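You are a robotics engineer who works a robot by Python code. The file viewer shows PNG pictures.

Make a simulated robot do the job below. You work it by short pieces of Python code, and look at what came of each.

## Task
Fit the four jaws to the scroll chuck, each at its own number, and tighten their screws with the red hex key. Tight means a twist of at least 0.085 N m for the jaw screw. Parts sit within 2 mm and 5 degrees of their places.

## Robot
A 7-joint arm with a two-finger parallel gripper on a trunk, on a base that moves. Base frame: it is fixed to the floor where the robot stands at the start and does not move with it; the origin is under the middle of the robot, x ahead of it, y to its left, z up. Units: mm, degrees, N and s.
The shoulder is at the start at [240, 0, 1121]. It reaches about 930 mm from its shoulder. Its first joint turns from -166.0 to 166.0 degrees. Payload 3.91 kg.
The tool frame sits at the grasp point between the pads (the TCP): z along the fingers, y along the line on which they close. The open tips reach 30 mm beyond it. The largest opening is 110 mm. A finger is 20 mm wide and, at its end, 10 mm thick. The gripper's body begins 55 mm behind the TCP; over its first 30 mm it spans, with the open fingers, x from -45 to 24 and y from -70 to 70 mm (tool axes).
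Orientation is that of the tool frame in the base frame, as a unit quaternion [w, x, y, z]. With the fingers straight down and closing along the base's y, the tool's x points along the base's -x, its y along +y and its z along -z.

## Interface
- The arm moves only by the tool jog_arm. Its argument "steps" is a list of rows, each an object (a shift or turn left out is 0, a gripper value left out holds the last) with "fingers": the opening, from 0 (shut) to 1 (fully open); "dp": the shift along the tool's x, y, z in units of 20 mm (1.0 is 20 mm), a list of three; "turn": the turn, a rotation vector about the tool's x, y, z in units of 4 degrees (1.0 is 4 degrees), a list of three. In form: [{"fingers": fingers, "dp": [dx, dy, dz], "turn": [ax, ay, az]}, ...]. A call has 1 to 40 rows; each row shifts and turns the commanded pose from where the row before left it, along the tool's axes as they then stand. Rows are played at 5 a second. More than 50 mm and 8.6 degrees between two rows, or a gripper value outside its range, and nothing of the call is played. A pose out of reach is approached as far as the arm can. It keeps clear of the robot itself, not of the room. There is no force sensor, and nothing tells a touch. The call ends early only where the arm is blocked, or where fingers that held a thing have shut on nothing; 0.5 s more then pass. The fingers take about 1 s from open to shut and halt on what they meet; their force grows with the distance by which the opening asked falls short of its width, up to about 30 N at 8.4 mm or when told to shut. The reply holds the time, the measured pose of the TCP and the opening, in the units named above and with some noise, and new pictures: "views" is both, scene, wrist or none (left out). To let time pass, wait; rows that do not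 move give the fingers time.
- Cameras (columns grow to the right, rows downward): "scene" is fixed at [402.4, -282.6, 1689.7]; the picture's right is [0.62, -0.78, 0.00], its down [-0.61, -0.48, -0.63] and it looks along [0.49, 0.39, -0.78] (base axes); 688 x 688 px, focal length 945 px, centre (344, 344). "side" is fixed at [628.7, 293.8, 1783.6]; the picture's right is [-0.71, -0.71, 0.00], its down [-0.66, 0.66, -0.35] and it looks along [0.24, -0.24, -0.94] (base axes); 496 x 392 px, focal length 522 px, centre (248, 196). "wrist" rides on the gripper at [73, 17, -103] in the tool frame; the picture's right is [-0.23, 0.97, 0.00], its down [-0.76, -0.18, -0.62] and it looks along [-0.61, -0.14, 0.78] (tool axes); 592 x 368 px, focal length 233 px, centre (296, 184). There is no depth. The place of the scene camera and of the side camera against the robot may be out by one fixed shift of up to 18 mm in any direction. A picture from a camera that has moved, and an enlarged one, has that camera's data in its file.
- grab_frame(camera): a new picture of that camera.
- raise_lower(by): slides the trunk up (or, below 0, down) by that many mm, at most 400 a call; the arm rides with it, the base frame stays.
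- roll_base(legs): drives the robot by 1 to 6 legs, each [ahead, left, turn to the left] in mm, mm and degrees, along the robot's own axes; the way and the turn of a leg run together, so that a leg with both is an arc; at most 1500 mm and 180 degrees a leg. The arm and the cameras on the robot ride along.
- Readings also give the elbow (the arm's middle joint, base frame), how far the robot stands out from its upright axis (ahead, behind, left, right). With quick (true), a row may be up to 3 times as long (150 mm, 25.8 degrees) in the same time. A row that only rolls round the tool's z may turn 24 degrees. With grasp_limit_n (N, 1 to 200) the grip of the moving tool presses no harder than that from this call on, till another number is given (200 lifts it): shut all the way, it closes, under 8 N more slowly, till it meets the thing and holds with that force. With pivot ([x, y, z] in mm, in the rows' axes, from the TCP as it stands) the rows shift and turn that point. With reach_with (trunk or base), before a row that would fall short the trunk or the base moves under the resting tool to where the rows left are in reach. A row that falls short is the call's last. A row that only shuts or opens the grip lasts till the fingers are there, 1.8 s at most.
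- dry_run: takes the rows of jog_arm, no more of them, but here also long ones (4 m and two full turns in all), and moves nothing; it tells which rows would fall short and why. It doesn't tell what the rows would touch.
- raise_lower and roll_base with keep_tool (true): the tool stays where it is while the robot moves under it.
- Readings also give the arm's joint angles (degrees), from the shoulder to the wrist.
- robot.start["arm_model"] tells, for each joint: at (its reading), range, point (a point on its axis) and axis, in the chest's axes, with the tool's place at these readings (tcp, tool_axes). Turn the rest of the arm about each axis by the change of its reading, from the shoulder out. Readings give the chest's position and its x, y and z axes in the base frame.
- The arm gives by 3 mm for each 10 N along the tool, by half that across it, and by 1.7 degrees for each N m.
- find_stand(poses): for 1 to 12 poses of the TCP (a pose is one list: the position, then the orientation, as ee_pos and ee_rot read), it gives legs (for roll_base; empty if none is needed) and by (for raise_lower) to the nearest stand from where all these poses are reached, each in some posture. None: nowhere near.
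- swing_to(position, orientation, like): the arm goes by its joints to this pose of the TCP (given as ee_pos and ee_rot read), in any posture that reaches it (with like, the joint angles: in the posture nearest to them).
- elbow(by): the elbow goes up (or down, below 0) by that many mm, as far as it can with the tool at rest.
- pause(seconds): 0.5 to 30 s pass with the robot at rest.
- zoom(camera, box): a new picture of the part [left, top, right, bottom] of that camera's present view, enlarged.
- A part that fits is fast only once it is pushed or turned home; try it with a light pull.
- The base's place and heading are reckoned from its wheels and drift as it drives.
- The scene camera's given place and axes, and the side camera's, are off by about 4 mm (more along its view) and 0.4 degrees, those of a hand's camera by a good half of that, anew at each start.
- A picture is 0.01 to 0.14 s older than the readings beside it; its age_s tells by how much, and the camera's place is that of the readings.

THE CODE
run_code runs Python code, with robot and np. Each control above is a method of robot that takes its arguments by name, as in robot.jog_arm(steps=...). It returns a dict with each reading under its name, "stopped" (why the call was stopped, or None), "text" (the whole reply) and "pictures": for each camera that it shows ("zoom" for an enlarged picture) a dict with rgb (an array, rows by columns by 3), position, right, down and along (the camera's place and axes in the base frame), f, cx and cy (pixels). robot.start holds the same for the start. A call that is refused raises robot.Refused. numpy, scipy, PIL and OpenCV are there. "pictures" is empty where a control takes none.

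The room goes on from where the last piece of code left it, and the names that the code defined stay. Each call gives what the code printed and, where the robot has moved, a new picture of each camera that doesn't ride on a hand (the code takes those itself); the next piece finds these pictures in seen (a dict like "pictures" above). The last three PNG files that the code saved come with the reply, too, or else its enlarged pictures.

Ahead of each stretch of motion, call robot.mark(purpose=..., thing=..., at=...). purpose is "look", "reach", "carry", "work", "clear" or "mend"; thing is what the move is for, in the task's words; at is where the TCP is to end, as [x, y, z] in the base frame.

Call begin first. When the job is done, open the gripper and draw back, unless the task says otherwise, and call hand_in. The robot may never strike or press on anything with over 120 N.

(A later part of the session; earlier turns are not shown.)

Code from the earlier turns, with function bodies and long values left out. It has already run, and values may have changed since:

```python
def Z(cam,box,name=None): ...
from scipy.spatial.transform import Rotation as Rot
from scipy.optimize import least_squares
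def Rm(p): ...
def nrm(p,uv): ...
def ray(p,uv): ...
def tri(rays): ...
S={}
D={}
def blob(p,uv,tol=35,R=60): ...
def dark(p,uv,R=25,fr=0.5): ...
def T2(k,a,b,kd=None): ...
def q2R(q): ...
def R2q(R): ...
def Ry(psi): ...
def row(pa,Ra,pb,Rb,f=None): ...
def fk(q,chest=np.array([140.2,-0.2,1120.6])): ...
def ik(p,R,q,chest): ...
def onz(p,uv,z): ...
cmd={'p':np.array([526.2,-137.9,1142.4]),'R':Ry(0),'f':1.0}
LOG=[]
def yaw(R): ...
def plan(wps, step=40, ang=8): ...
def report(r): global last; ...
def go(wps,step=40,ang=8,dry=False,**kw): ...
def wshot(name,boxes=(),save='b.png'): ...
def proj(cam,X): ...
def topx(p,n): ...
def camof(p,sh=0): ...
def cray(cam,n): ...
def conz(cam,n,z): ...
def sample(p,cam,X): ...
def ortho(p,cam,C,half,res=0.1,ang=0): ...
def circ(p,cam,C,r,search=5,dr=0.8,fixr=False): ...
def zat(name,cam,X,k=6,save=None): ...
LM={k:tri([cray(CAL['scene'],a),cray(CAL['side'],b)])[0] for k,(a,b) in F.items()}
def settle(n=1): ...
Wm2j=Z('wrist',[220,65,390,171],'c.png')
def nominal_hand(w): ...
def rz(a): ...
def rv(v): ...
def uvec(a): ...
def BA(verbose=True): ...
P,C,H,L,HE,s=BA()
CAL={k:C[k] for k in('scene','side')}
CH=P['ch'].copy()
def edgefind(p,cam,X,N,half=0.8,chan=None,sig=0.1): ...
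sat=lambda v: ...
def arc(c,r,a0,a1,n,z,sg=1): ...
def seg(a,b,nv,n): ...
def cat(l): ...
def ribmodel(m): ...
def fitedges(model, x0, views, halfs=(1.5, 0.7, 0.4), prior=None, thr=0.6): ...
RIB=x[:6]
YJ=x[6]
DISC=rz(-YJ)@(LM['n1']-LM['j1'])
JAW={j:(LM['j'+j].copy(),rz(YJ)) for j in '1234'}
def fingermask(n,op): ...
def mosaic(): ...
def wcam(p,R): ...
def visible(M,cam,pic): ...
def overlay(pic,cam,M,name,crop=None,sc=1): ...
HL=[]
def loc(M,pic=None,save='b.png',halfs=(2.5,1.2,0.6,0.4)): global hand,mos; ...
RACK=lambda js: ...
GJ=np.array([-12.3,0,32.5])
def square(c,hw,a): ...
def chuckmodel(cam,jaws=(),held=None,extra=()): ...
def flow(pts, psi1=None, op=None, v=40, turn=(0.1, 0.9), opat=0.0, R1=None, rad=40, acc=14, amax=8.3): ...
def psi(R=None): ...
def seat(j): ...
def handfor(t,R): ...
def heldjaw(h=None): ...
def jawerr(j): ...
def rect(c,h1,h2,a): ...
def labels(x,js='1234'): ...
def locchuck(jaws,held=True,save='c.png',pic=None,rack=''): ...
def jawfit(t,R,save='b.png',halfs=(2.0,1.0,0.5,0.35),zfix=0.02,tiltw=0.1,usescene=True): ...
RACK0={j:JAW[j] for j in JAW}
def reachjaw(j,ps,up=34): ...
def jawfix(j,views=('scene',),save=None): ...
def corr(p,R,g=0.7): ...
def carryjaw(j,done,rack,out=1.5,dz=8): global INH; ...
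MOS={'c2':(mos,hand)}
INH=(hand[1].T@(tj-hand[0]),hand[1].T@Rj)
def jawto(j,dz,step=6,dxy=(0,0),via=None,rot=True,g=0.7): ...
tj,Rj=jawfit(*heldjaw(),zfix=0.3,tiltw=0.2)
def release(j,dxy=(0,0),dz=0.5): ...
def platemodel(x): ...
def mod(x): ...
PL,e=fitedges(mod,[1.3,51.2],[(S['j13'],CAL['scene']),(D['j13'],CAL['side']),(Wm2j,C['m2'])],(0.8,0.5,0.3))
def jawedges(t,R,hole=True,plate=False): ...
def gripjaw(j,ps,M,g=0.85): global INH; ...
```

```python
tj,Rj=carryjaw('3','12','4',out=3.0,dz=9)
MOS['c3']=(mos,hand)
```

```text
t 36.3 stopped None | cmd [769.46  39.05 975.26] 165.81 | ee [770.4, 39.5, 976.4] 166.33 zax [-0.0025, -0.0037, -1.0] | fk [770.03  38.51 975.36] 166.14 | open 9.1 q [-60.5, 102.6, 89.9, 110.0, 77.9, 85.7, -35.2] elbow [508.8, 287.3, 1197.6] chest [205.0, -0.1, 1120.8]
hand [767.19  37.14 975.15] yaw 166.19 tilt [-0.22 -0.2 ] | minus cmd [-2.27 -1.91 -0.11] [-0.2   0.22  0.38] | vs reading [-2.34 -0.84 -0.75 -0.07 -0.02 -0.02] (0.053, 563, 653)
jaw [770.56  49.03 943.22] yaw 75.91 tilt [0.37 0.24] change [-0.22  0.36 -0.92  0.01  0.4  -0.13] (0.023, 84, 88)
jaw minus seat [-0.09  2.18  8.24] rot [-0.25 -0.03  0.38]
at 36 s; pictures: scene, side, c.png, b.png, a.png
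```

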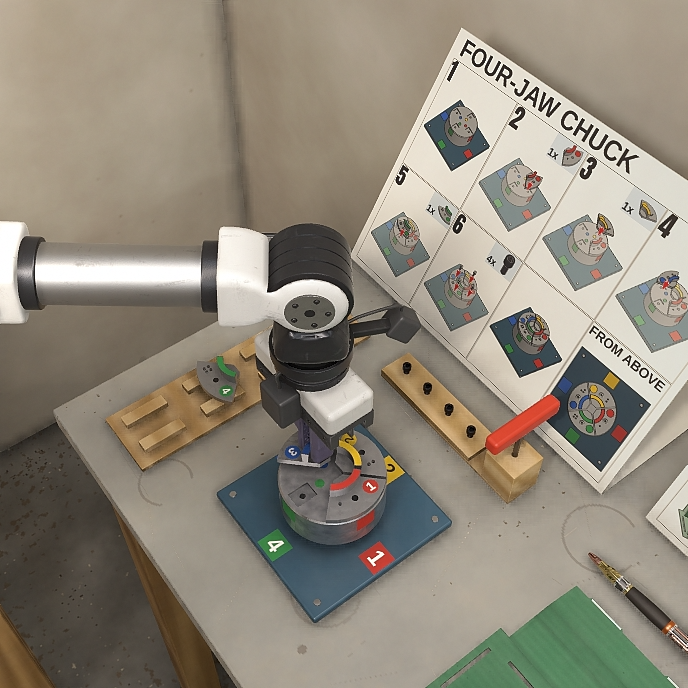

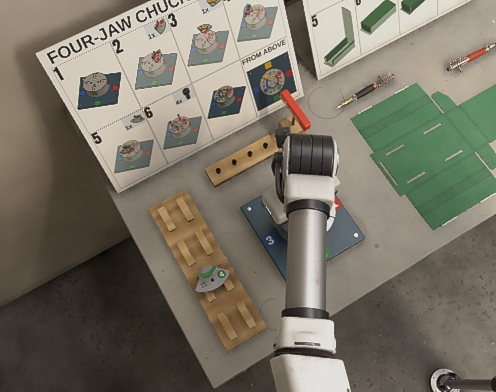

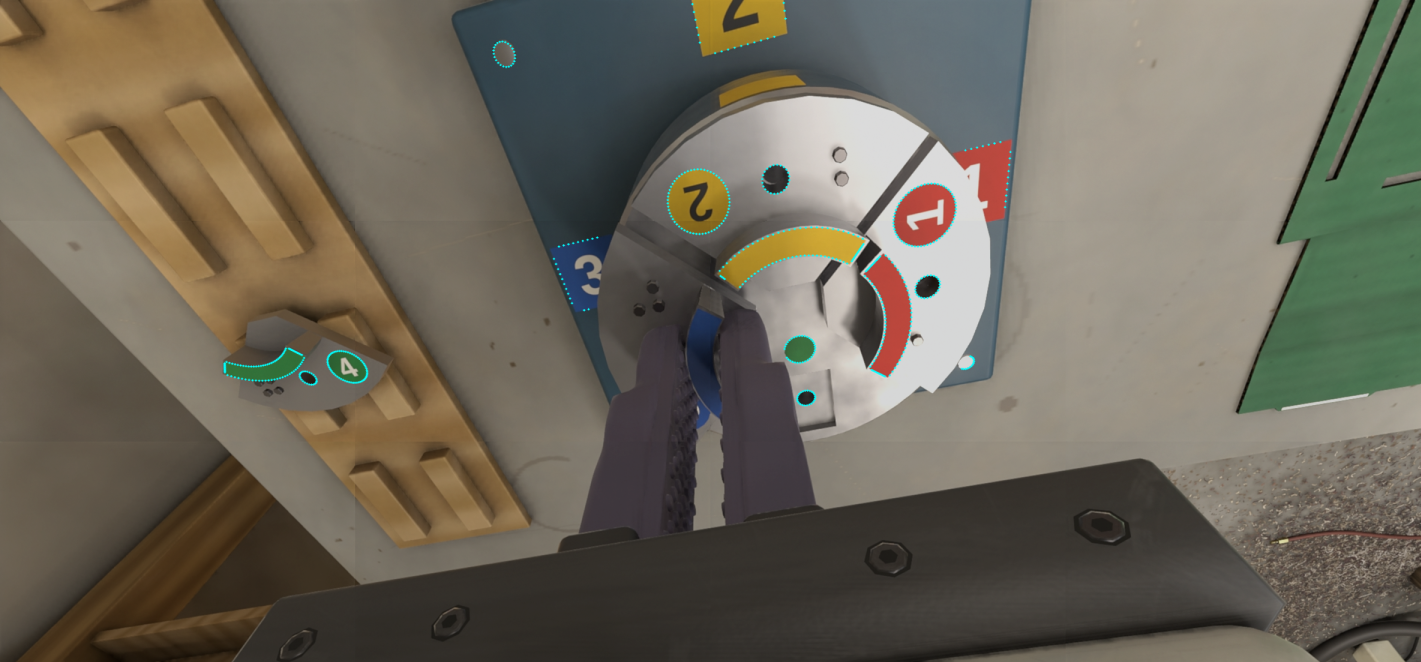

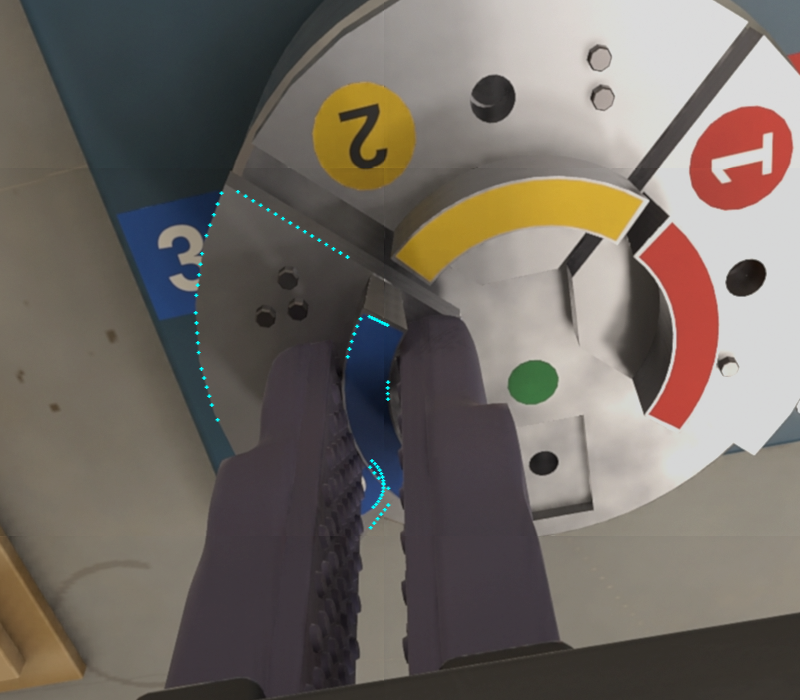

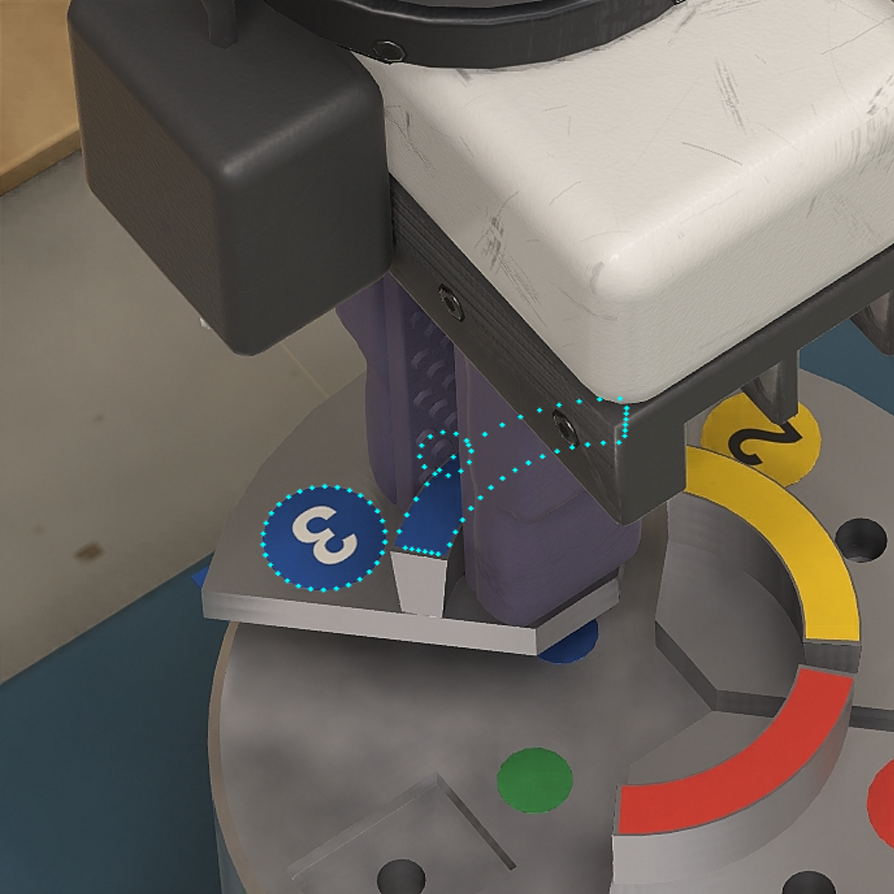

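```python
def fitedges(model,x0,views,halfs=(1.5,0.7,0.4),prior=None,thr=0.6):
    x=np.array(x0,float)
    for hf in halfs:
        M=model(x);ob=[]
        for vw in views:
            p,cam=vw[:2];c=cam(x) if callable(cam) else cam
            for i in (vw[2] if len(vw)>2 else range(len(M))):
                X,N,chn=M[i][:3]
                n,g=edgefind(p,c,X,N,hf,chn);ok=g>thr
                Tn=M[i][3] if len(M[i])>3 else np.cross(N,[0,0,1.]);t2=proj(c,X+0.1*Tn)-proj(c,X);n2=np.stack([t2[:,1],-t2[:,0]],1);n2/=np.linalg.norm(n2,axis=1)[:,None]
                ob.append((cam,i,ok,n[ok],n2[ok]*np.linalg.norm(X[ok]-c['o'],axis=1)[:,None]))
        def res(x):
            M=model(x);cc={};r=[]
            for cam,i,ok,n,n2 in ob:
                if id(cam) not in cc:cc[id(cam)]=cam(x) if callable(cam) else cam
                r.append(((proj(cc[id(cam)],M[i][0][ok])-n)*n2).sum(1))
            if prior is not None:r.append(prior(x))
            return np.concatenate(r)
        s=least_squares(res,x,loss='cauchy',f_scale=max(0.05,hf/6));x=s.x
    return x,(round(float(np.median(abs(s.fun))),3),int((abs(s.fun)<0.12).sum()),len(s.fun))
def jawfit(t,R,save='b.png',halfs=(2.0,1.0,0.5,0.35),zfix=0.02,tiltw=0.1):
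    cam=wcam(*hand);M0=[((X-t)@R,N@R,c) for X,N,c in visible(jawedges(t,R,False),cam,mos)];n0=len(M0);M0+=jawedges(np.zeros(3),np.eye(3),False)
    def mod(x):
        Rx=rv(x[3:])@R;return [(X@Rx.T+t+x[:3],N@Rx.T,c) for X,N,c in M0]
    pr=lambda x:np.r_[x[2]*zfix,x[3:5]*tiltw]
    x,e=fitedges(mod,np.zeros(6),[(mos,cam,range(n0))],halfs[:2],prior=pr)
    p=zat('scene',CAL['scene'],t,6)
    x,e=fitedges(mod,x,[(mos,cam,range(n0)),(p,CAL['scene'],range(n0,len(M0)))],(1.0,0.6,0.35),prior=pr,thr=0.9)
    t2,R2=t+x[:3],rv(x[3:])@R;print('jaw',t2,'yaw %.2f'%np.degrees(np.arctan2(R2[1,0],R2[0,0])),'tilt',R2[:2,2]*57.3,'change',x,e)
    if save:overlay(mos,cam,mod(x)[:n0],save,[800,200,1600,900])
    overlay(p,CAL['scene'],[(X[::2],N[::2],c) for X,N,c in mod(x)[n0:]],'a.png')
    return t2,R2
tj,Rj=jawfit(tj,Rj);INH=(hand[1].T@(tj-hand[0]),hand[1].T@Rj);jawerr('3')
jawto('3',3.2,g=0.9)
locchuck('12',save=None,rack='4');jawerr('3')
```

```text
jaw [770.56  49.03 943.18] yaw 75.91 tilt [0.41 0.35] change [-0.   -0.   -0.04 -0.11  0.04  0.01] (0.024, 201, 209)
jaw minus seat [-0.32  2.54  7.28] rot [-0.35  0.41  0.25]
t 36.9 stopped None | cmd [769.5   36.6  971.08] 165.58 | ee [768.3, 36.0, 970.9] 165.75 zax [0.004, -0.0005, -1.0] | fk [768.66  35.49 970.9 ] 165.59 | open 9.1 q [-60.3, 102.4, 90.3, 110.7, 78.7, 85.3, -35.5] elbow [507.6, 288.9, 1198.0] chest [205.1, -0.2, 1120.8]
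hand [766.32  34.03 970.81] yaw 165.64 tilt [0.15 0.14] | minus cmd [-3.17 -2.57 -0.27] [-0.18  0.21  0.06] | vs reading [-1.62 -0.61  0.02 -0.12 -0.01 -0.18] (0.049, 546, 624)
jaw minus seat [-0.87 -0.41  3.04] rot [-0.01  0.04 -0.29]
at 37 s; pictures: scene, side, b.png, a.png
```

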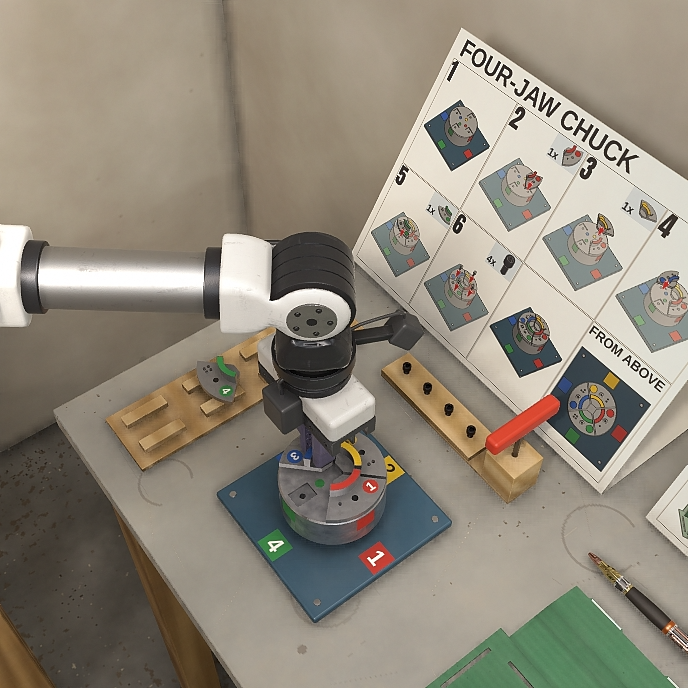

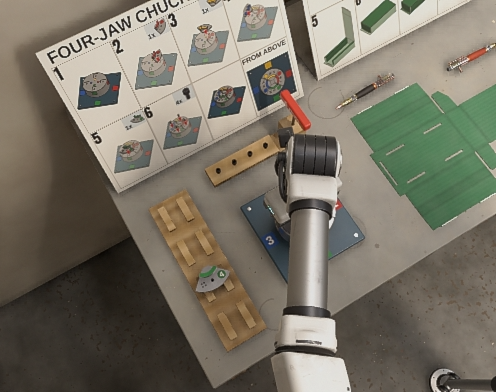

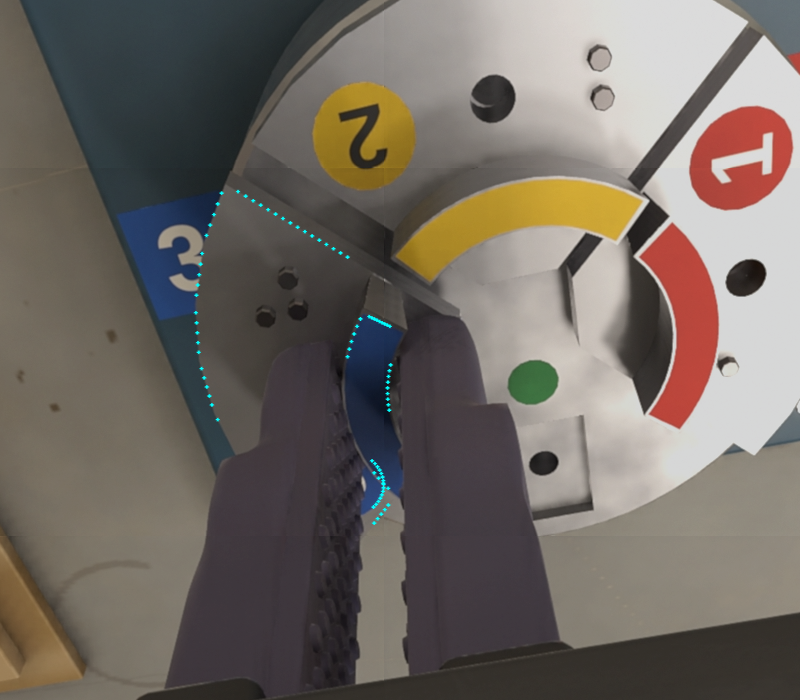

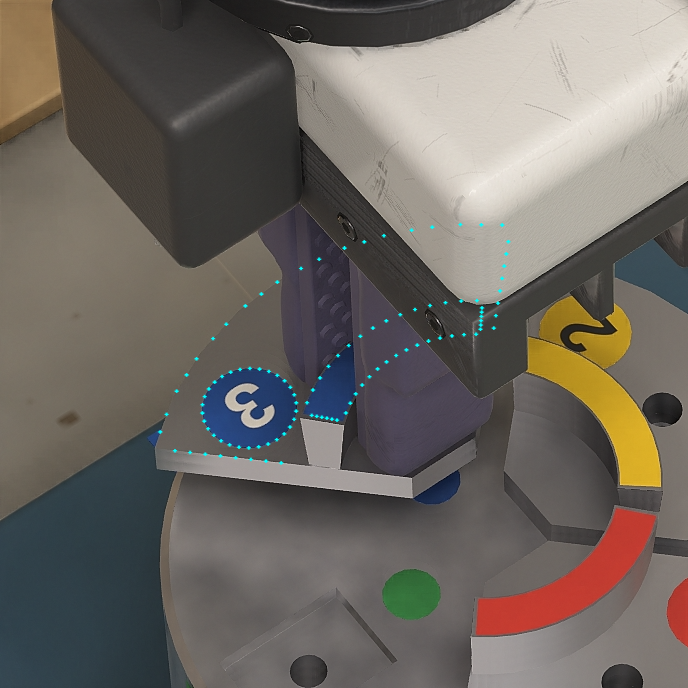

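```python
def jerr(j): return heldjaw()[0]-seat(j)[0]
def trimjaw(j,done,rack='',n=3,tol=0.3):
    for i in range(n):
        if abs(rz(-CH[3])@jerr(j))[:2].max()<tol:return True
        jawto(j,2.8,rot=False,g=0.9);locchuck(done,save=None,rack=rack);jawerr(j)
    return abs(rz(-CH[3])@jerr(j))[:2].max()<tol
def lowerjaw(j,done,rack=''):
    jawto(j,-1.2,2.5,rot=False,g=0.5)
    locchuck(done,save=None,rack=rack);jawerr(j)
    tj,Rj=jawfit(*heldjaw(),zfix=0.3,tiltw=0.2);print('fit minus seat',tj-seat(j)[0]);return tj,Rj
if trimjaw('3','12','4'):tj,Rj=lowerjaw('3','12','4')
```

```text
t 37.6 stopped None | cmd [770.28  36.97 970.84] 165.58 | ee [769.4, 35.1, 971.6] 165.75 zax [0.004, -0.0005, -1.0] | fk [770.    36.19 970.63] 165.7 | open 9.1 q [-60.2, 102.4, 90.4, 110.4, 78.7, 85.3, -35.4] elbow [508.6, 290.5, 1200.1] chest [205.1, -0.2, 1120.8]
hand [767.78  34.16 971.03] yaw 165.70 tilt [0.15 0.09] | minus cmd [-2.49 -2.81  0.19] [-0.22  0.21  0.12] | vs reading [-1.66  0.37 -0.72  0.01  0.02 -0.04] (0.053, 542, 623)
jaw minus seat [ 0.58 -0.3   3.24] rot [-0.06  0.04 -0.23]
t 37.8 stopped None | cmd [769.76  37.25 970.39] 165.58 | ee [769.4, 35.2, 971.7] 165.75 zax [0.004, -0.0005, -1.0] | fk [770.23  36.36 970.76] 165.81 | open 9.1 q [-60.2, 102.4, 90.4, 110.3, 78.6, 85.3, -35.4] elbow [508.6, 290.5, 1200.1] chest [205.1, -0.2, 1120.8]
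hand [767.86  34.2  971.23] yaw 165.71 tilt [0.16 0.1 ] | minus cmd [-1.9  -3.05  0.84] [-0.21  0.21  0.13] | vs reading [-1.67  0.41 -0.53  0.02  0.01 -0.04] (0.054, 534, 622)
jaw minus seat [ 0.65 -0.26  3.45] rot [-0.05  0.03 -0.23]
t 38.2 stopped None | cmd [769.17  37.48 969.74] 165.58 | ee [769.2, 35.9, 971.2] 165.75 zax [0.004, -0.0005, -1.0] | fk [769.5   35.78 970.5 ] 165.8 | open 9.1 q [-60.2, 102.4, 90.4, 110.5, 78.7, 85.3, -35.6] elbow [508.6, 290.5, 1200.1] chest [205.1, -0.2, 1120.8]
hand [767.05  33.52 970.91] yaw 165.68 tilt [0.17 0.11] | minus cmd [-2.12 -3.96  1.17] [-0.21  0.2   0.1 ] | vs reading [-2.7  -1.42  1.39 -0.04 -0.03 -0.12] (0.048, 557, 625)
jaw minus seat [-0.14 -0.93  3.14] rot [-0.04  0.02 -0.25]
at 38 s; pictures: scene, side, 464_zoom.png, 465_zoom.png, 466_zoom.png
```

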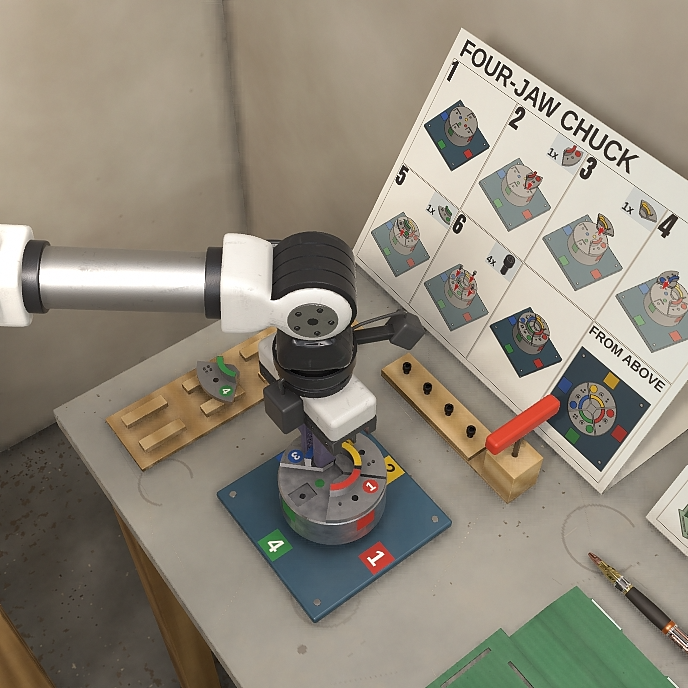

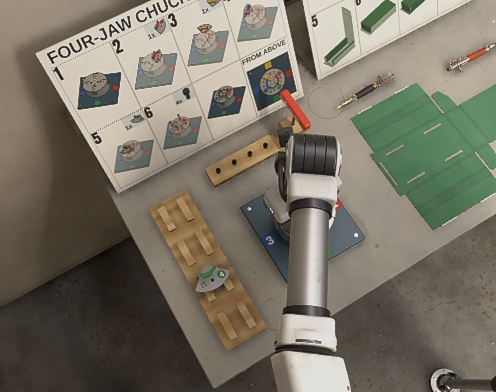

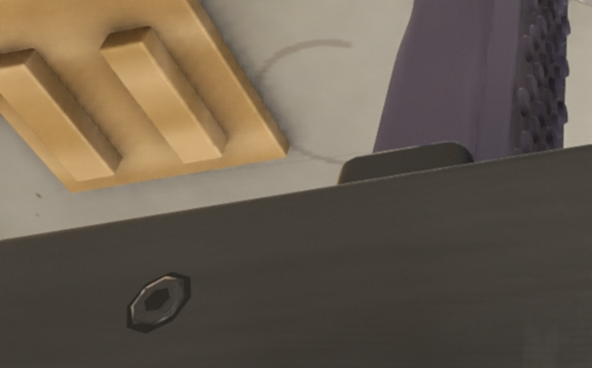

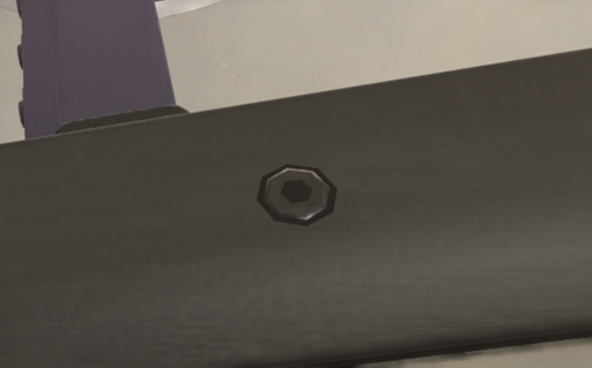

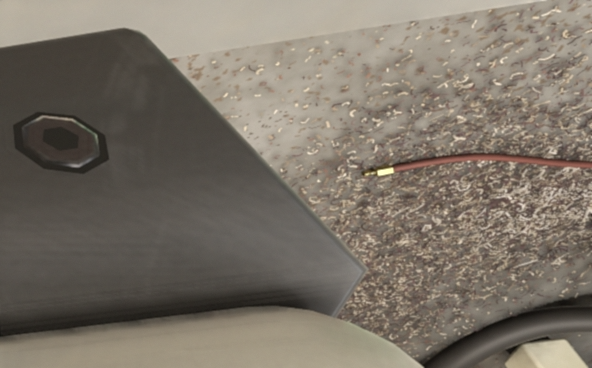

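```python
CHEST=np.array([205.3,-0.5,1121.3])
def jac(q):
    q=np.array(q,float);p,R,_=fk(q,CHEST);J=[]
    for i in range(7):
        a,B,_=fk(q+np.eye(7)[i]*0.01,CHEST);J.append(np.r_[a-p,Rot.from_matrix(B@R.T).as_rotvec(degrees=True)]/0.01)
    return np.array(J).T
np.set_printoptions(linewidth=200)
H2={i:h for i,h,x in HL}
E=np.array([np.r_[h[0]-LOG[i]['cmd']['p'],Rot.from_matrix(h[1]@LOG[i]['cmd']['R'].T).as_rotvec(degrees=True)] for i,h in H2.items()]);print(E.mean(0))
for (i,h),e in zip(H2.items(),E):
    q=LOG[i]['r']['joint angles'];J=jac(q);Ji=np.linalg.pinv(J)
    d=np.r_[LOG[i]['cmd']['p']-LOG[i-1]['cmd']['p'],Rot.from_matrix(LOG[i]['cmd']['R']@LOG[i-1]['cmd']['R'].T).as_rotvec(degrees=True)]
    print(i,round(LOG[i]['r']['time']-LOG[i-1]['r']['time'],1),'dq cmd',Ji@d if np.linalg.norm(d)<40 else 'long','dq read',np.array(q)-LOG[i-1]['r']['joint angles'],'e',Ji@(e-[-2,-2,0,0,0,0]))
print(J)
locchuck('12',save=None,rack='4');jawerr('3')
overlay(mos,wcam(*hand),[],'a.png',[700,150,1600,900],0.4)
```

```text
[-2.12 -2.23  1.2  -0.03  0.03  0.02]
3 0.8 dq cmd [ 0.12 -1.65  1.34 -0.01  1.34 -1.65 -0.37] dq read [ 0.1 -1.4  1.2  0.3  1.2 -1.6 -0.8] e [ 0.06  0.15 -0.    0.   -0.04  0.19 -0.12]
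4 0.7 dq cmd [0. 0. 0. 0. 0. 0. 0.] dq read [0. 0. 0. 0. 0. 0. 0.] e [ 0.02  0.17 -0.02  0.07 -0.04  0.19 -0.14]
5 0.8 dq cmd [-0.06 -0.27  0.09 -0.2   0.11 -0.27  0.43] dq read [-0.3 -0.4  0.  -0.2  0.1 -0.5  0.4] e [-0.15  0.07 -0.1   0.06 -0.04 -0.03 -0.14]
6 3.5 dq cmd long dq read [   0.4   12.5   -2.8   35.1  -10.6   -2.9 -123. ] e [ 0.06  0.06 -0.02 -0.19 -0.15  0.22  0.3 ]
7 0.7 dq cmd [ 0.01 -0.31  0.52  0.12  0.77 -0.56 -0.26] dq read [ 0.  -0.3  0.6  0.1  1.  -0.7 -0.4] e [ 0.01  0.05 -0.01 -0.19 -0.04  0.11  0.15]
8 0.7 dq cmd [ 0.06 -0.37  0.59  0.25  0.59 -0.44 -0.24] dq read [ 0.  -0.1  0.2  0.4  0.4 -0.2 -0.3] e [-0.11  0.4  -0.43  0.02 -0.22  0.28  0.04]
9 0.6 dq cmd [ 0.03 -0.02  0.03 -0.18  0.01  0.02  0.15] dq read [-0.1  0.   0.1  0.   0.  -0.1  0. ] e [-0.14  0.38 -0.36  0.17 -0.14  0.23 -0.04]
10 1.2 dq cmd [-0.06 -0.06  0.09  0.11  0.1  -0.08 -0.04] dq read [ 0.1 -0.2  0.1  0.   0.1 -0.2  0.1] e [-0.07  0.31 -0.32  0.11 -0.1   0.17 -0.02]
12 3.7 dq cmd long dq read [-21.3 -11.5   0.5 -10.4   9.7   4.7 119.1] e [ 0.27 -0.05 -0.05 -0.32 -0.23  0.09 -0.23]
13 0.9 dq cmd [-0.19 -0.26  0.41  0.17  0.53 -0.35  0.21] dq read [-0.5 -0.3  0.4  0.6  0.8 -0.5  0.4] e [ 0.01  0.02 -0.08  0.08  0.04 -0.07 -0.11]
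14 6.3 dq cmd long dq read [  23.7   16.8    3.     3.   -15.5   -7.4 -204.7] e [-0.03  0.02 -0.1   0.19 -0.1   0.05  0.08]
15 0.6 dq cmd [ 0.04 -0.36  0.47 -0.12  0.26 -0.14  0.24] dq read [ 0.  -0.3  0.4  0.   0.4 -0.3  0. ] e [-0.    0.08 -0.17  0.33  0.04 -0.14 -0.17]
16 0.7 dq cmd [-0.23 -0.05  0.04  0.09  0.07 -0.06  0.14] dq read [-0.3  0.1  0.   0.1  0.   0.   0.2] e [-0.    0.14 -0.22  0.27 -0.05 -0.03 -0.14]
17 0.6 dq cmd [ 0.1  -0.31  0.44  0.11  0.44 -0.36 -0.15] dq read [ 0.1 -0.4  0.4 -0.1  0.3 -0.3  0.1] e [-0.05  0.1  -0.33  0.12 -0.2   0.01  0.06]
19 2.6 dq cmd long dq read [ 11.6 -11.1   6.8 -48.6   3.2   4.   36.7] e [ 0.2  -0.08 -0.13 -0.95 -0.25  0.39  0.84]
20 0.9 dq cmd [-0.27 -0.2   0.29  1.12  0.41 -0.69 -0.92] dq read [-0.5 -0.2  0.2  1.7  0.4 -1.  -1.6] e [ 0.18 -0.05  0.08 -0.45 -0.05  0.25  0.05]
21 3.4 dq cmd long dq read [-16.7   5.5 -13.2  49.7   0.5   3.6  55.6] e [-0.03 -0.07 -0.01 -0.11 -0.24  0.05 -0.22]
22 0.6 dq cmd [ 0.3  -0.13  0.47  0.42  0.8  -0.46 -0.45] dq read [ 0.2 -0.2  0.4  0.7  0.8 -0.4 -0.3] e [-0.05 -0.08 -0.03  0.09 -0.21  0.04 -0.08]
23 0.7 dq cmd [ 0.05 -0.03  0.05 -0.16  0.03  0.    0.11] dq read [ 0.1  0.   0.1 -0.3  0.   0.   0.1] e [ 0.03 -0.07 -0.07 -0.06 -0.27  0.06 -0.08]
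24 0.2 dq cmd [-0.09 -0.02  0.03  0.11  0.04 -0.04 -0.02] dq read [ 0.   0.   0.  -0.1 -0.1  0.   0. ] e [ 0.12 -0.03 -0.11 -0.19 -0.33  0.12 -0.06]
25 0.4 dq cmd [-0.09 -0.04  0.05  0.13  0.06 -0.06 -0.04] dq read [ 0.   0.   0.   0.2  0.1  0.  -0.2] e [ 0.2   0.01 -0.15 -0.13 -0.35  0.13 -0.17]
[[ 0.63  1.3  -2.36 -5.04  2.72 -2.31  0.  ]
 [-8.11  2.28  3.01 -4.02  2.3   2.73  0.  ]
 [ 0.    4.57 -6.57 -1.3   0.01 -0.    0.  ]
 [ 0.    0.87  0.49  0.1   0.64  0.76  0.  ]
 [ 0.   -0.5   0.85  0.19 -0.76  0.65  0.  ]
 [-1.   -0.    0.21 -0.98 -0.08  0.   -1.  ]]
hand [767.06  33.52 970.92] yaw 165.68 tilt [0.17 0.11] | minus cmd [-2.11 -3.96  1.18] [-0.2  0.2  0.1] | vs reading [-2.69 -1.42  1.4  -0.03 -0.02 -0.13] (0.049, 549, 625)
jaw minus seat [-0.13 -0.94  3.15] rot [-0.04  0.02 -0.25]
at 38 s; pictures: a.png
```

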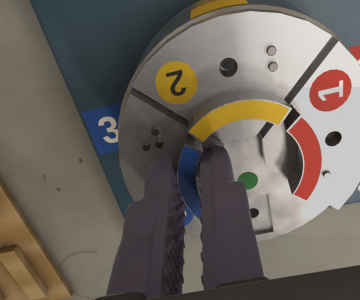

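```python
def nudge(d,n=2,R=None,hold=1):
    p=cmd['p'].copy();R=cmd['R'] if R is None else R
    go([(p+np.array(d)*(i+1)/n,R,None) for i in range(n)]+[(p+np.array(d),R,None)]*hold)
nudge([0,0.75,-0.4])
locchuck('12',save=None,rack='4');jawerr('3')
if abs(rz(-CH[3])@jerr('3'))[:2].max()<0.35:tj,Rj=lowerjaw('3','12','4')
else:overlay(mos,wcam(*hand),[],'a.png',[700,150,1600,900],0.4)
```

```text
t 38.9 stopped None | cmd [769.17  38.23 969.34] 165.58 | ee [768.8, 36.1, 970.7] 165.75 zax [0.006, -0.0007, -1.0] | fk [769.23  36.76 969.26] 165.72 | open 9.1 q [-60.4, 102.3, 90.5, 110.6, 78.8, 85.1, -35.4] elbow [509.8, 289.5, 1197.1] chest [205.1, -0.2, 1120.8]
hand [766.81  34.98 969.82] yaw 165.69 tilt [0.24 0.09] | minus cmd [-2.36 -3.25  0.47] [-0.23  0.13  0.11] | vs reading [-0.12 -1.03  0.09 -0.03  0.05 -0.11] (0.049, 544, 635)
jaw minus seat [-0.34  0.51  2.04] rot [-0.06 -0.05 -0.24]
at 39 s; pictures: scene, side, a.png
```

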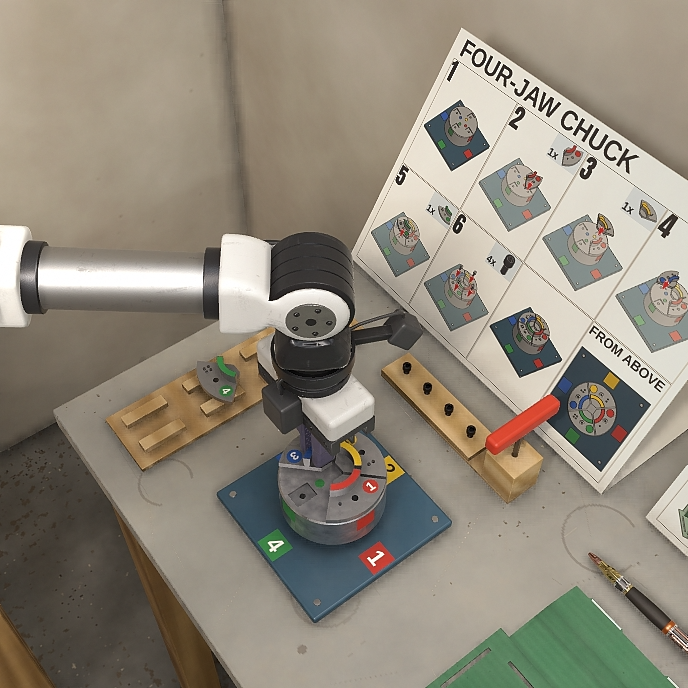

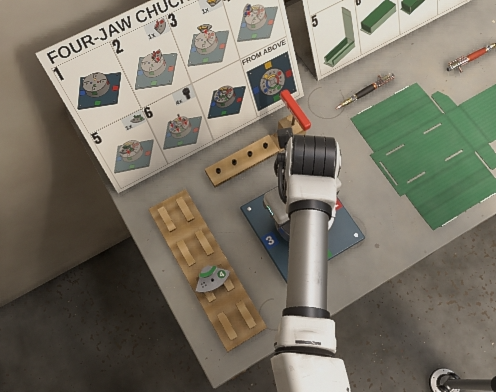

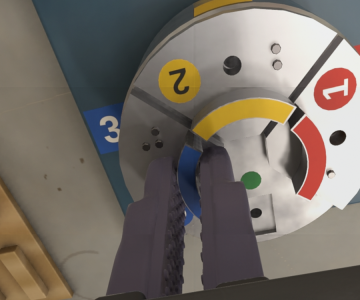

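```python
robot.mark(purpose='work',thing='jaw 3',at=handfor(*seat('3'))[0].round(1).tolist())
p=cmd['p'];R=cmd['R']
go([(p+[0.25,-0.35,-0.3],R,None),(p+[0.45,-0.7,-0.9],R,None),(p+[0.5,-0.8,-2.2],R,None),(p+[0.5,-0.8,-4],R,None)])
locchuck('12',save=None,rack='4');jawerr('3')
tj,Rj=jawfit(*heldjaw(),zfix=0.3,tiltw=0.2);print('fit minus seat',tj-seat('3')[0])
```

```text
t 39.8 stopped None | cmd [769.67  37.43 965.34] 165.58 | ee [770.1, 36.7, 967.6] 165.75 zax [0.004, -0.0005, -1.0] | fk [769.26  36.51 967.49] 165.74 | open 9.1 q [-60.3, 102.2, 90.7, 110.6, 79.0, 85.0, -35.5] elbow [510.1, 288.2, 1197.9] chest [204.9, -0.2, 1120.8]
hand [766.98  34.73 967.74] yaw 165.70 tilt [0.2  0.08] | minus cmd [-2.69 -2.7   2.39] [-0.23  0.17  0.12] | vs reading [-1.57  0.14 -0.15  0.02  0.11 -0.11] (0.052, 536, 622)
jaw minus seat [-0.2   0.26 -0.05] rot [-0.07 -0.01 -0.24]
jaw [770.68  46.75 935.88] yaw 75.42 tilt [-0.01  0.09] change [ 0.   -0.01  0.02 -0.02 -0.   -0.01] (0.025, 203, 211)
fit minus seat [-0.2   0.26 -0.03]
at 40 s; pictures: scene, side, b.png, a.png
```

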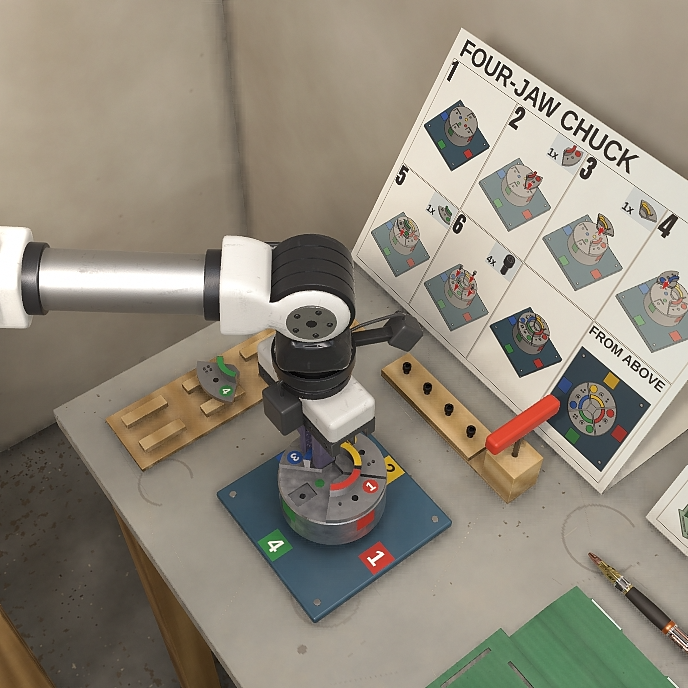

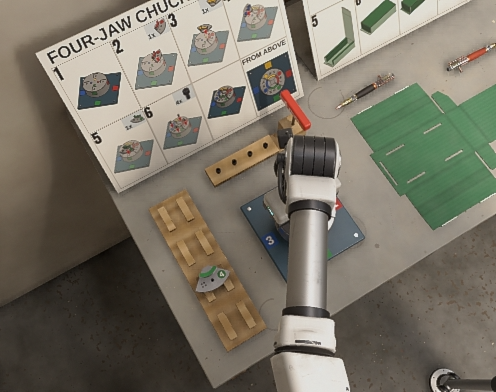

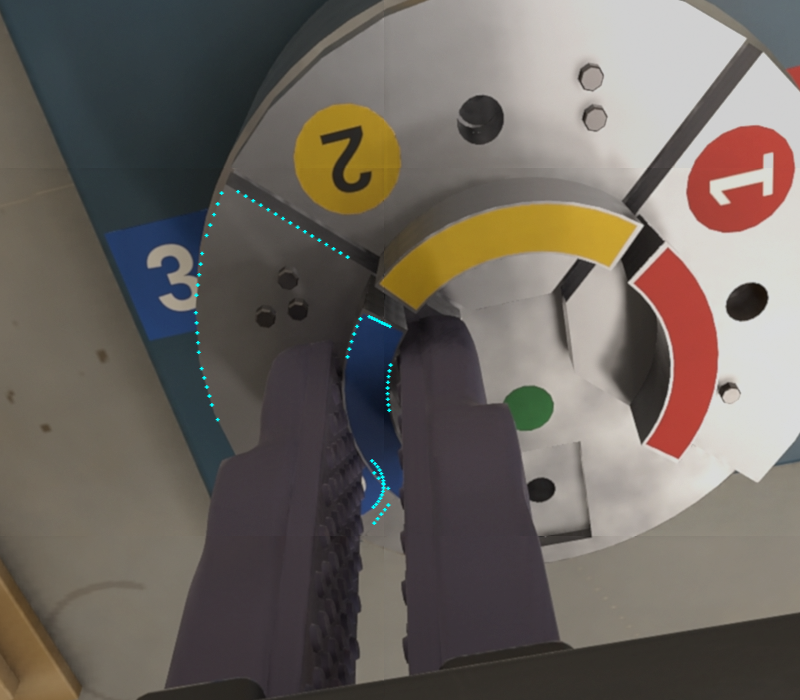

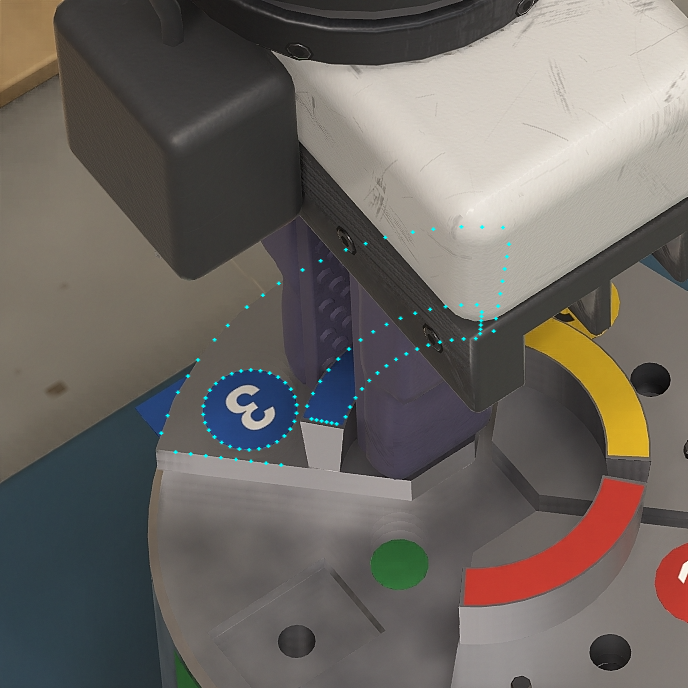

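```python
release('3',(0,0),1.8)
OFF=np.array([-1.6,-2.2,0.6])
def reachjaw(j,ps,up=34):
    g=JAW[j][0]+JAW[j][1]@GJ;robot.mark(purpose='reach',thing='jaw '+j,at=g.round(1).tolist())
    p=cmd['p'];h=g-OFF+[0,0,5]
    go(flow([p+[0,0,up],np.r_[h[:2],985],h+[0,0,2]],ps,turn=(0.15,0.8),rad=35)+[(h,ps,None)],ang=8.5)
reachjaw('4',YJ-90)
loc(jawedges(*JAW['4'],True,True));print('tcp in jaw frame',JAW['4'][1].T@(hand[0]-JAW['4'][0]))
JAW['3']=jawfix('3',('scene','side'),'a.png');JAW['2']=jawfix('2',('scene','side'))
```

```text
t 40.7 stopped None | cmd [769.67  37.43 967.14] 165.58 | ee [770.0, 36.7, 967.5] 165.75 zax [0.004, -0.0005, -1.0] | fk [769.36  36.51 967.49] 165.74 | open 24.1 q [-60.3, 102.2, 90.7, 110.6, 79.0, 85.0, -35.5] elbow [510.1, 288.2, 1197.9] chest [205.0, -0.2, 1120.8]
t 44.5 stopped None | cmd [812.84 205.86 916.75] 75.72 | ee [812.2, 204.2, 918.6] 75.62 zax [-0.0012, 0.0016, -1.0] | fk [812.46 204.25 917.81] 75.78 | open 24.1 q [-68.3, 92.3, 91.9, 92.8, 87.7, 88.1, 79.8] elbow [471.2, 322.5, 1133.3] chest [205.0, -0.2, 1120.8]
hand [810.32 203.46 917.85] yaw 75.74 tilt [-0.1  -0.03] | minus cmd [-2.52 -2.41  1.1 ] [-0.03  0.1   0.01] | vs reading [-0.58  0.3  -0.52 -0.02  0.08 -0.19] (0.039, 187, 204)
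tcp in jaw frame [-11.46   0.43  38.  ]
jaw 3 minus seat [-0.19  0.27 -0.02] [ 0.    0.   -0.17] (0.044, 285, 328)
jaw 2 minus seat [0.16 0.25 0.03] [0.   0.   0.16] (0.043, 288, 320)
at 45 s; pictures: scene, side, b.png, a.png
```

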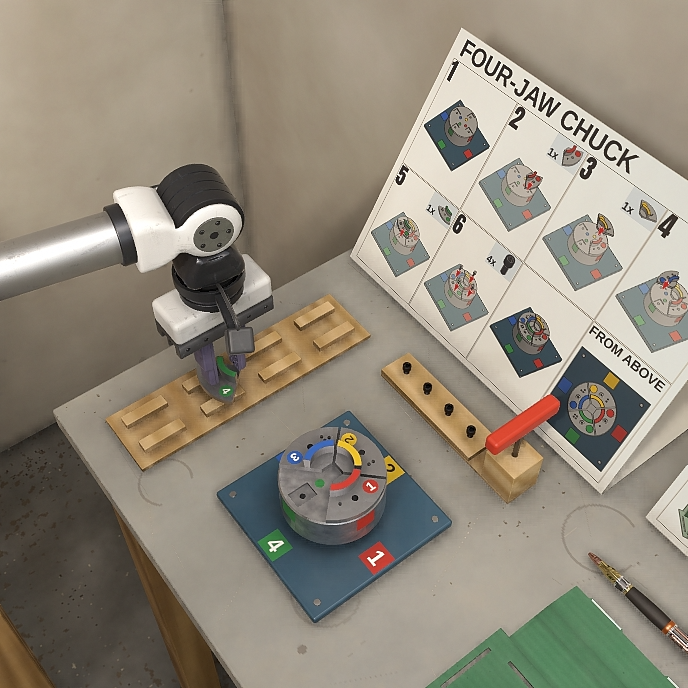

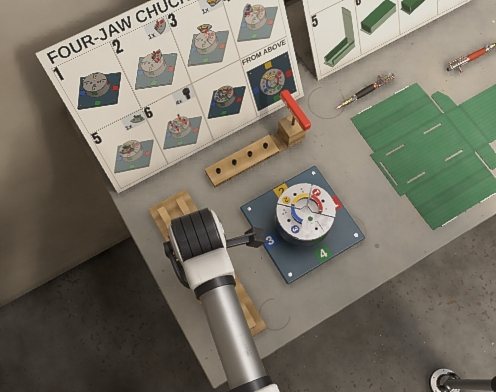

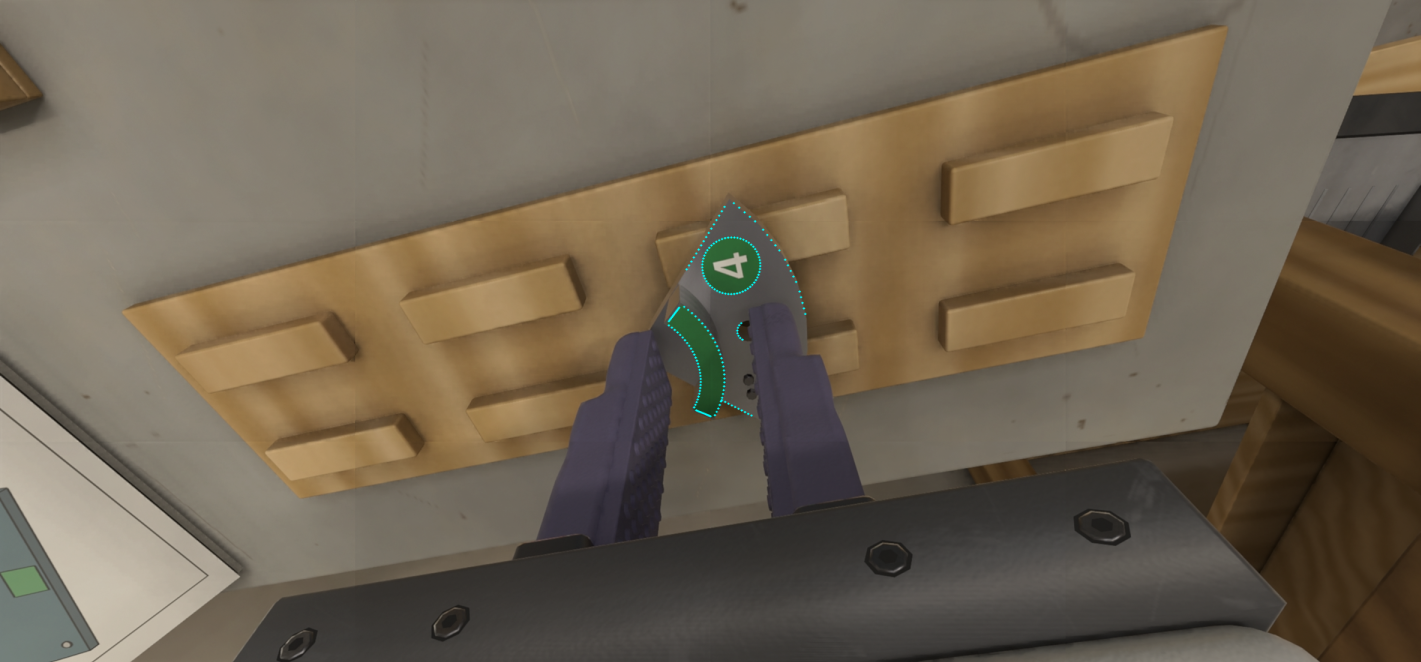

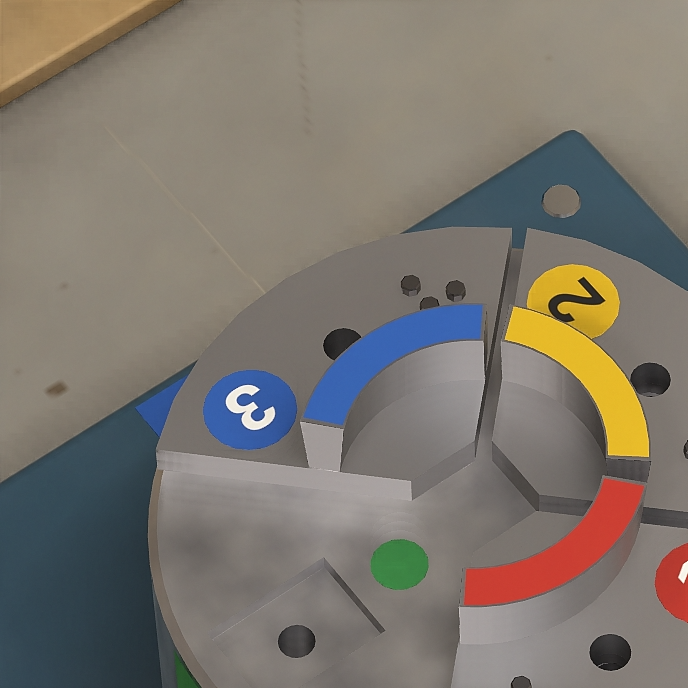

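```python
pc,Rc=corr(JAW['4'][0]+JAW['4'][1]@GJ,YJ-90,0.7)
go([(pc,Rc,None),(pc,Rc,0)])
loc(jawedges(*JAW['4'],False),save=None)
tj,Rj=jawfit(*JAW['4'],zfix=1.0,tiltw=0.3)
INH=(hand[1].T@(tj-hand[0]),hand[1].T@Rj);print('tcp in jaw frame',Rj.T@(hand[0]-tj))
```

```text
t 45.4 stopped None | cmd [813.49 206.01 911.25] 75.71 | ee [815.1, 205.8, 911.5] 75.78 zax [-0.0028, 0.0004, -1.0] | fk [813.47 206.32 911.81] 75.88 | open 9.0 q [-68.2, 91.9, 92.4, 92.4, 88.2, 87.7, 80.0] elbow [472.9, 321.5, 1129.9] chest [205.0, -0.2, 1120.8]
hand [811.75 204.33 911.99] yaw 74.21 tilt [-0.1   0.12] | minus cmd [-1.73 -1.68  0.74] [ 0.1   0.17 -1.5 ] | vs reading [-1.82 -0.87  0.26  0.05 -0.   -1.7 ] (0.03, 158, 167)
jaw [799.22 206.57 879.86] yaw 165.97 tilt [1.15 0.7 ] change [-0.1  -0.13  0.01 -0.69  1.15  0.25] (0.083, 183, 277)
tcp in jaw frame [-12.17  -0.33  32.34]
at 45 s; pictures: scene, side, b.png, a.png
```

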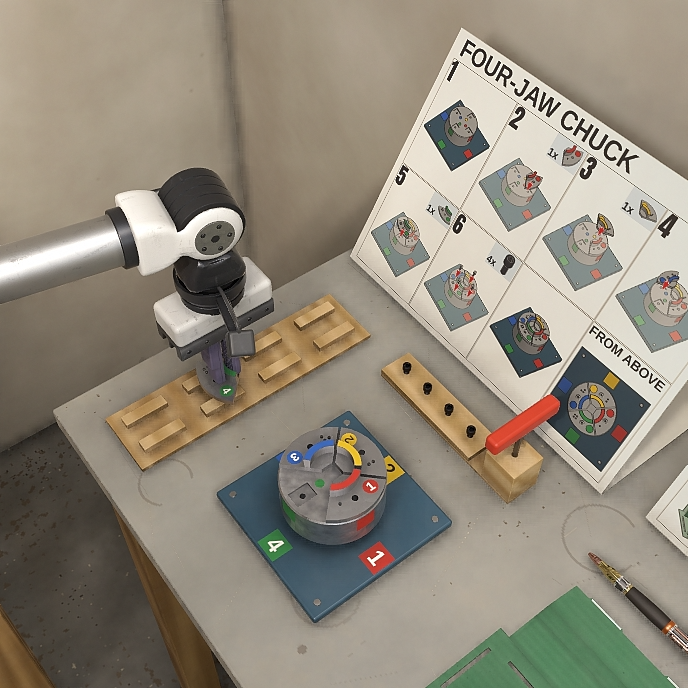

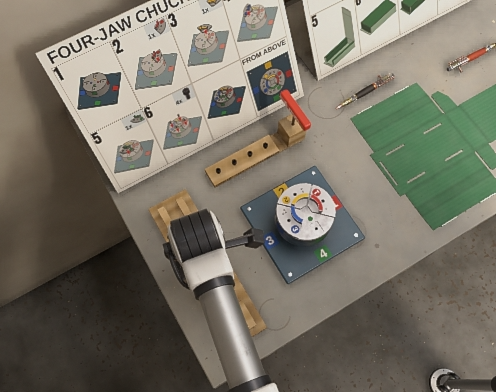

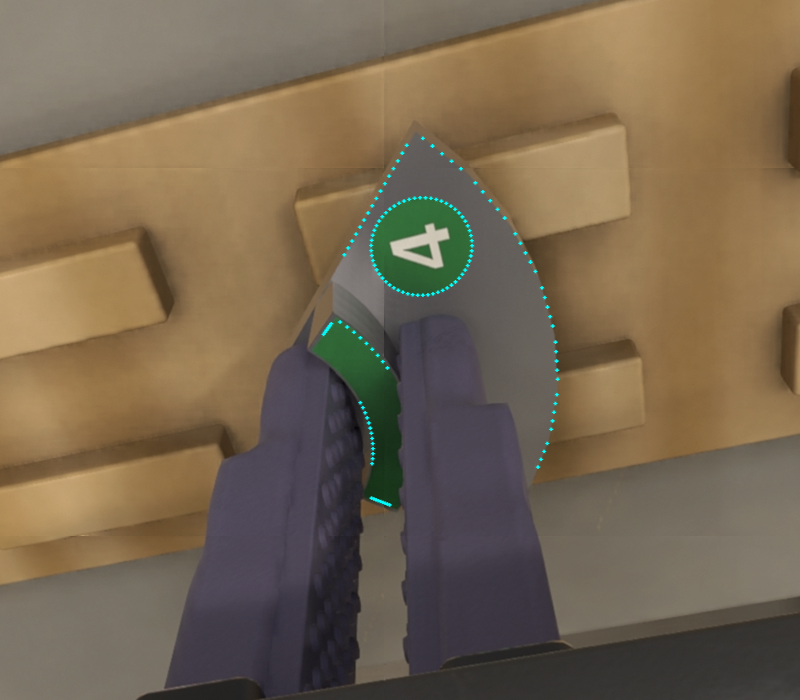

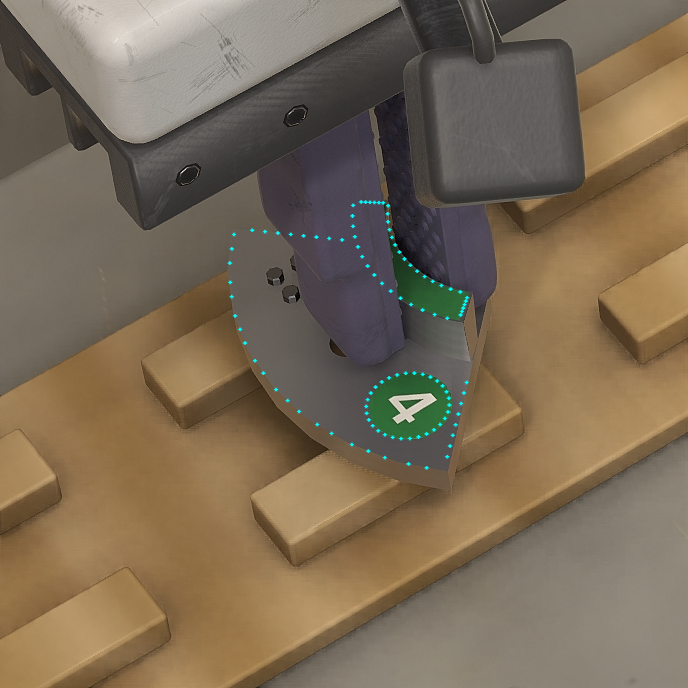

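```python
INH=(hand[1].T@(JAW['4'][0]-hand[0]),hand[1].T@JAW['4'][1])
ph,Rh=handfor(*seat('4'));robot.mark(purpose='carry',thing='jaw 4',at=ph.round(1).tolist())
p=cmd['p'];hov=ph+[2.2,2.4,8]+4.0*uvec(CH[3]+180)
go(flow([p+[0,0,85],np.r_[hov[:2],1015],hov+[0,0,2]],psi(Rh),turn=(0.15,0.88))+[(hov,psi(Rh),None)],ang=8.5)
locchuck('123');MOS['c4']=(mos,hand)
tj,Rj=jawfit(*heldjaw(),zfix=0.3,tiltw=0.2);INH=(hand[1].T@(tj-hand[0]),hand[1].T@Rj);jawerr('4')
```

```text
t 48.2 stopped None | cmd [738.96  22.21 976.04] 74.15 | ee [737.9, 20.0, 975.3] 74.31 zax [-0.004, 0.002, -1.0] | fk [737.9   20.59 975.92] 74.31 | open 9.0 q [-61.7, 98.4, 85.9, 116.7, 80.6, 90.0, 50.4] elbow [504.0, 296.1, 1175.4] chest [205.1, -0.2, 1121.0]
hand [735.95  19.32 975.86] yaw 74.33 tilt [-0.16  0.11] | minus cmd [-3.01 -2.88 -0.18] [0.11 0.16 0.18] | vs reading [-1.14 -0.12 -0.9  -0.05 -0.07 -0.09] (0.029, 429, 451)
jaw [723.5   21.57 943.86] yaw 165.85 tilt [0.27 0.09] change [ 0.02 -0.09  0.12 -0.08  0.21  0.01] (0.03, 272, 284)
jaw minus seat [-4.71  0.38  7.95] rot [-0.09  0.27  0.19]
at 48 s; pictures: scene, side, c.png, b.png, a.png
```

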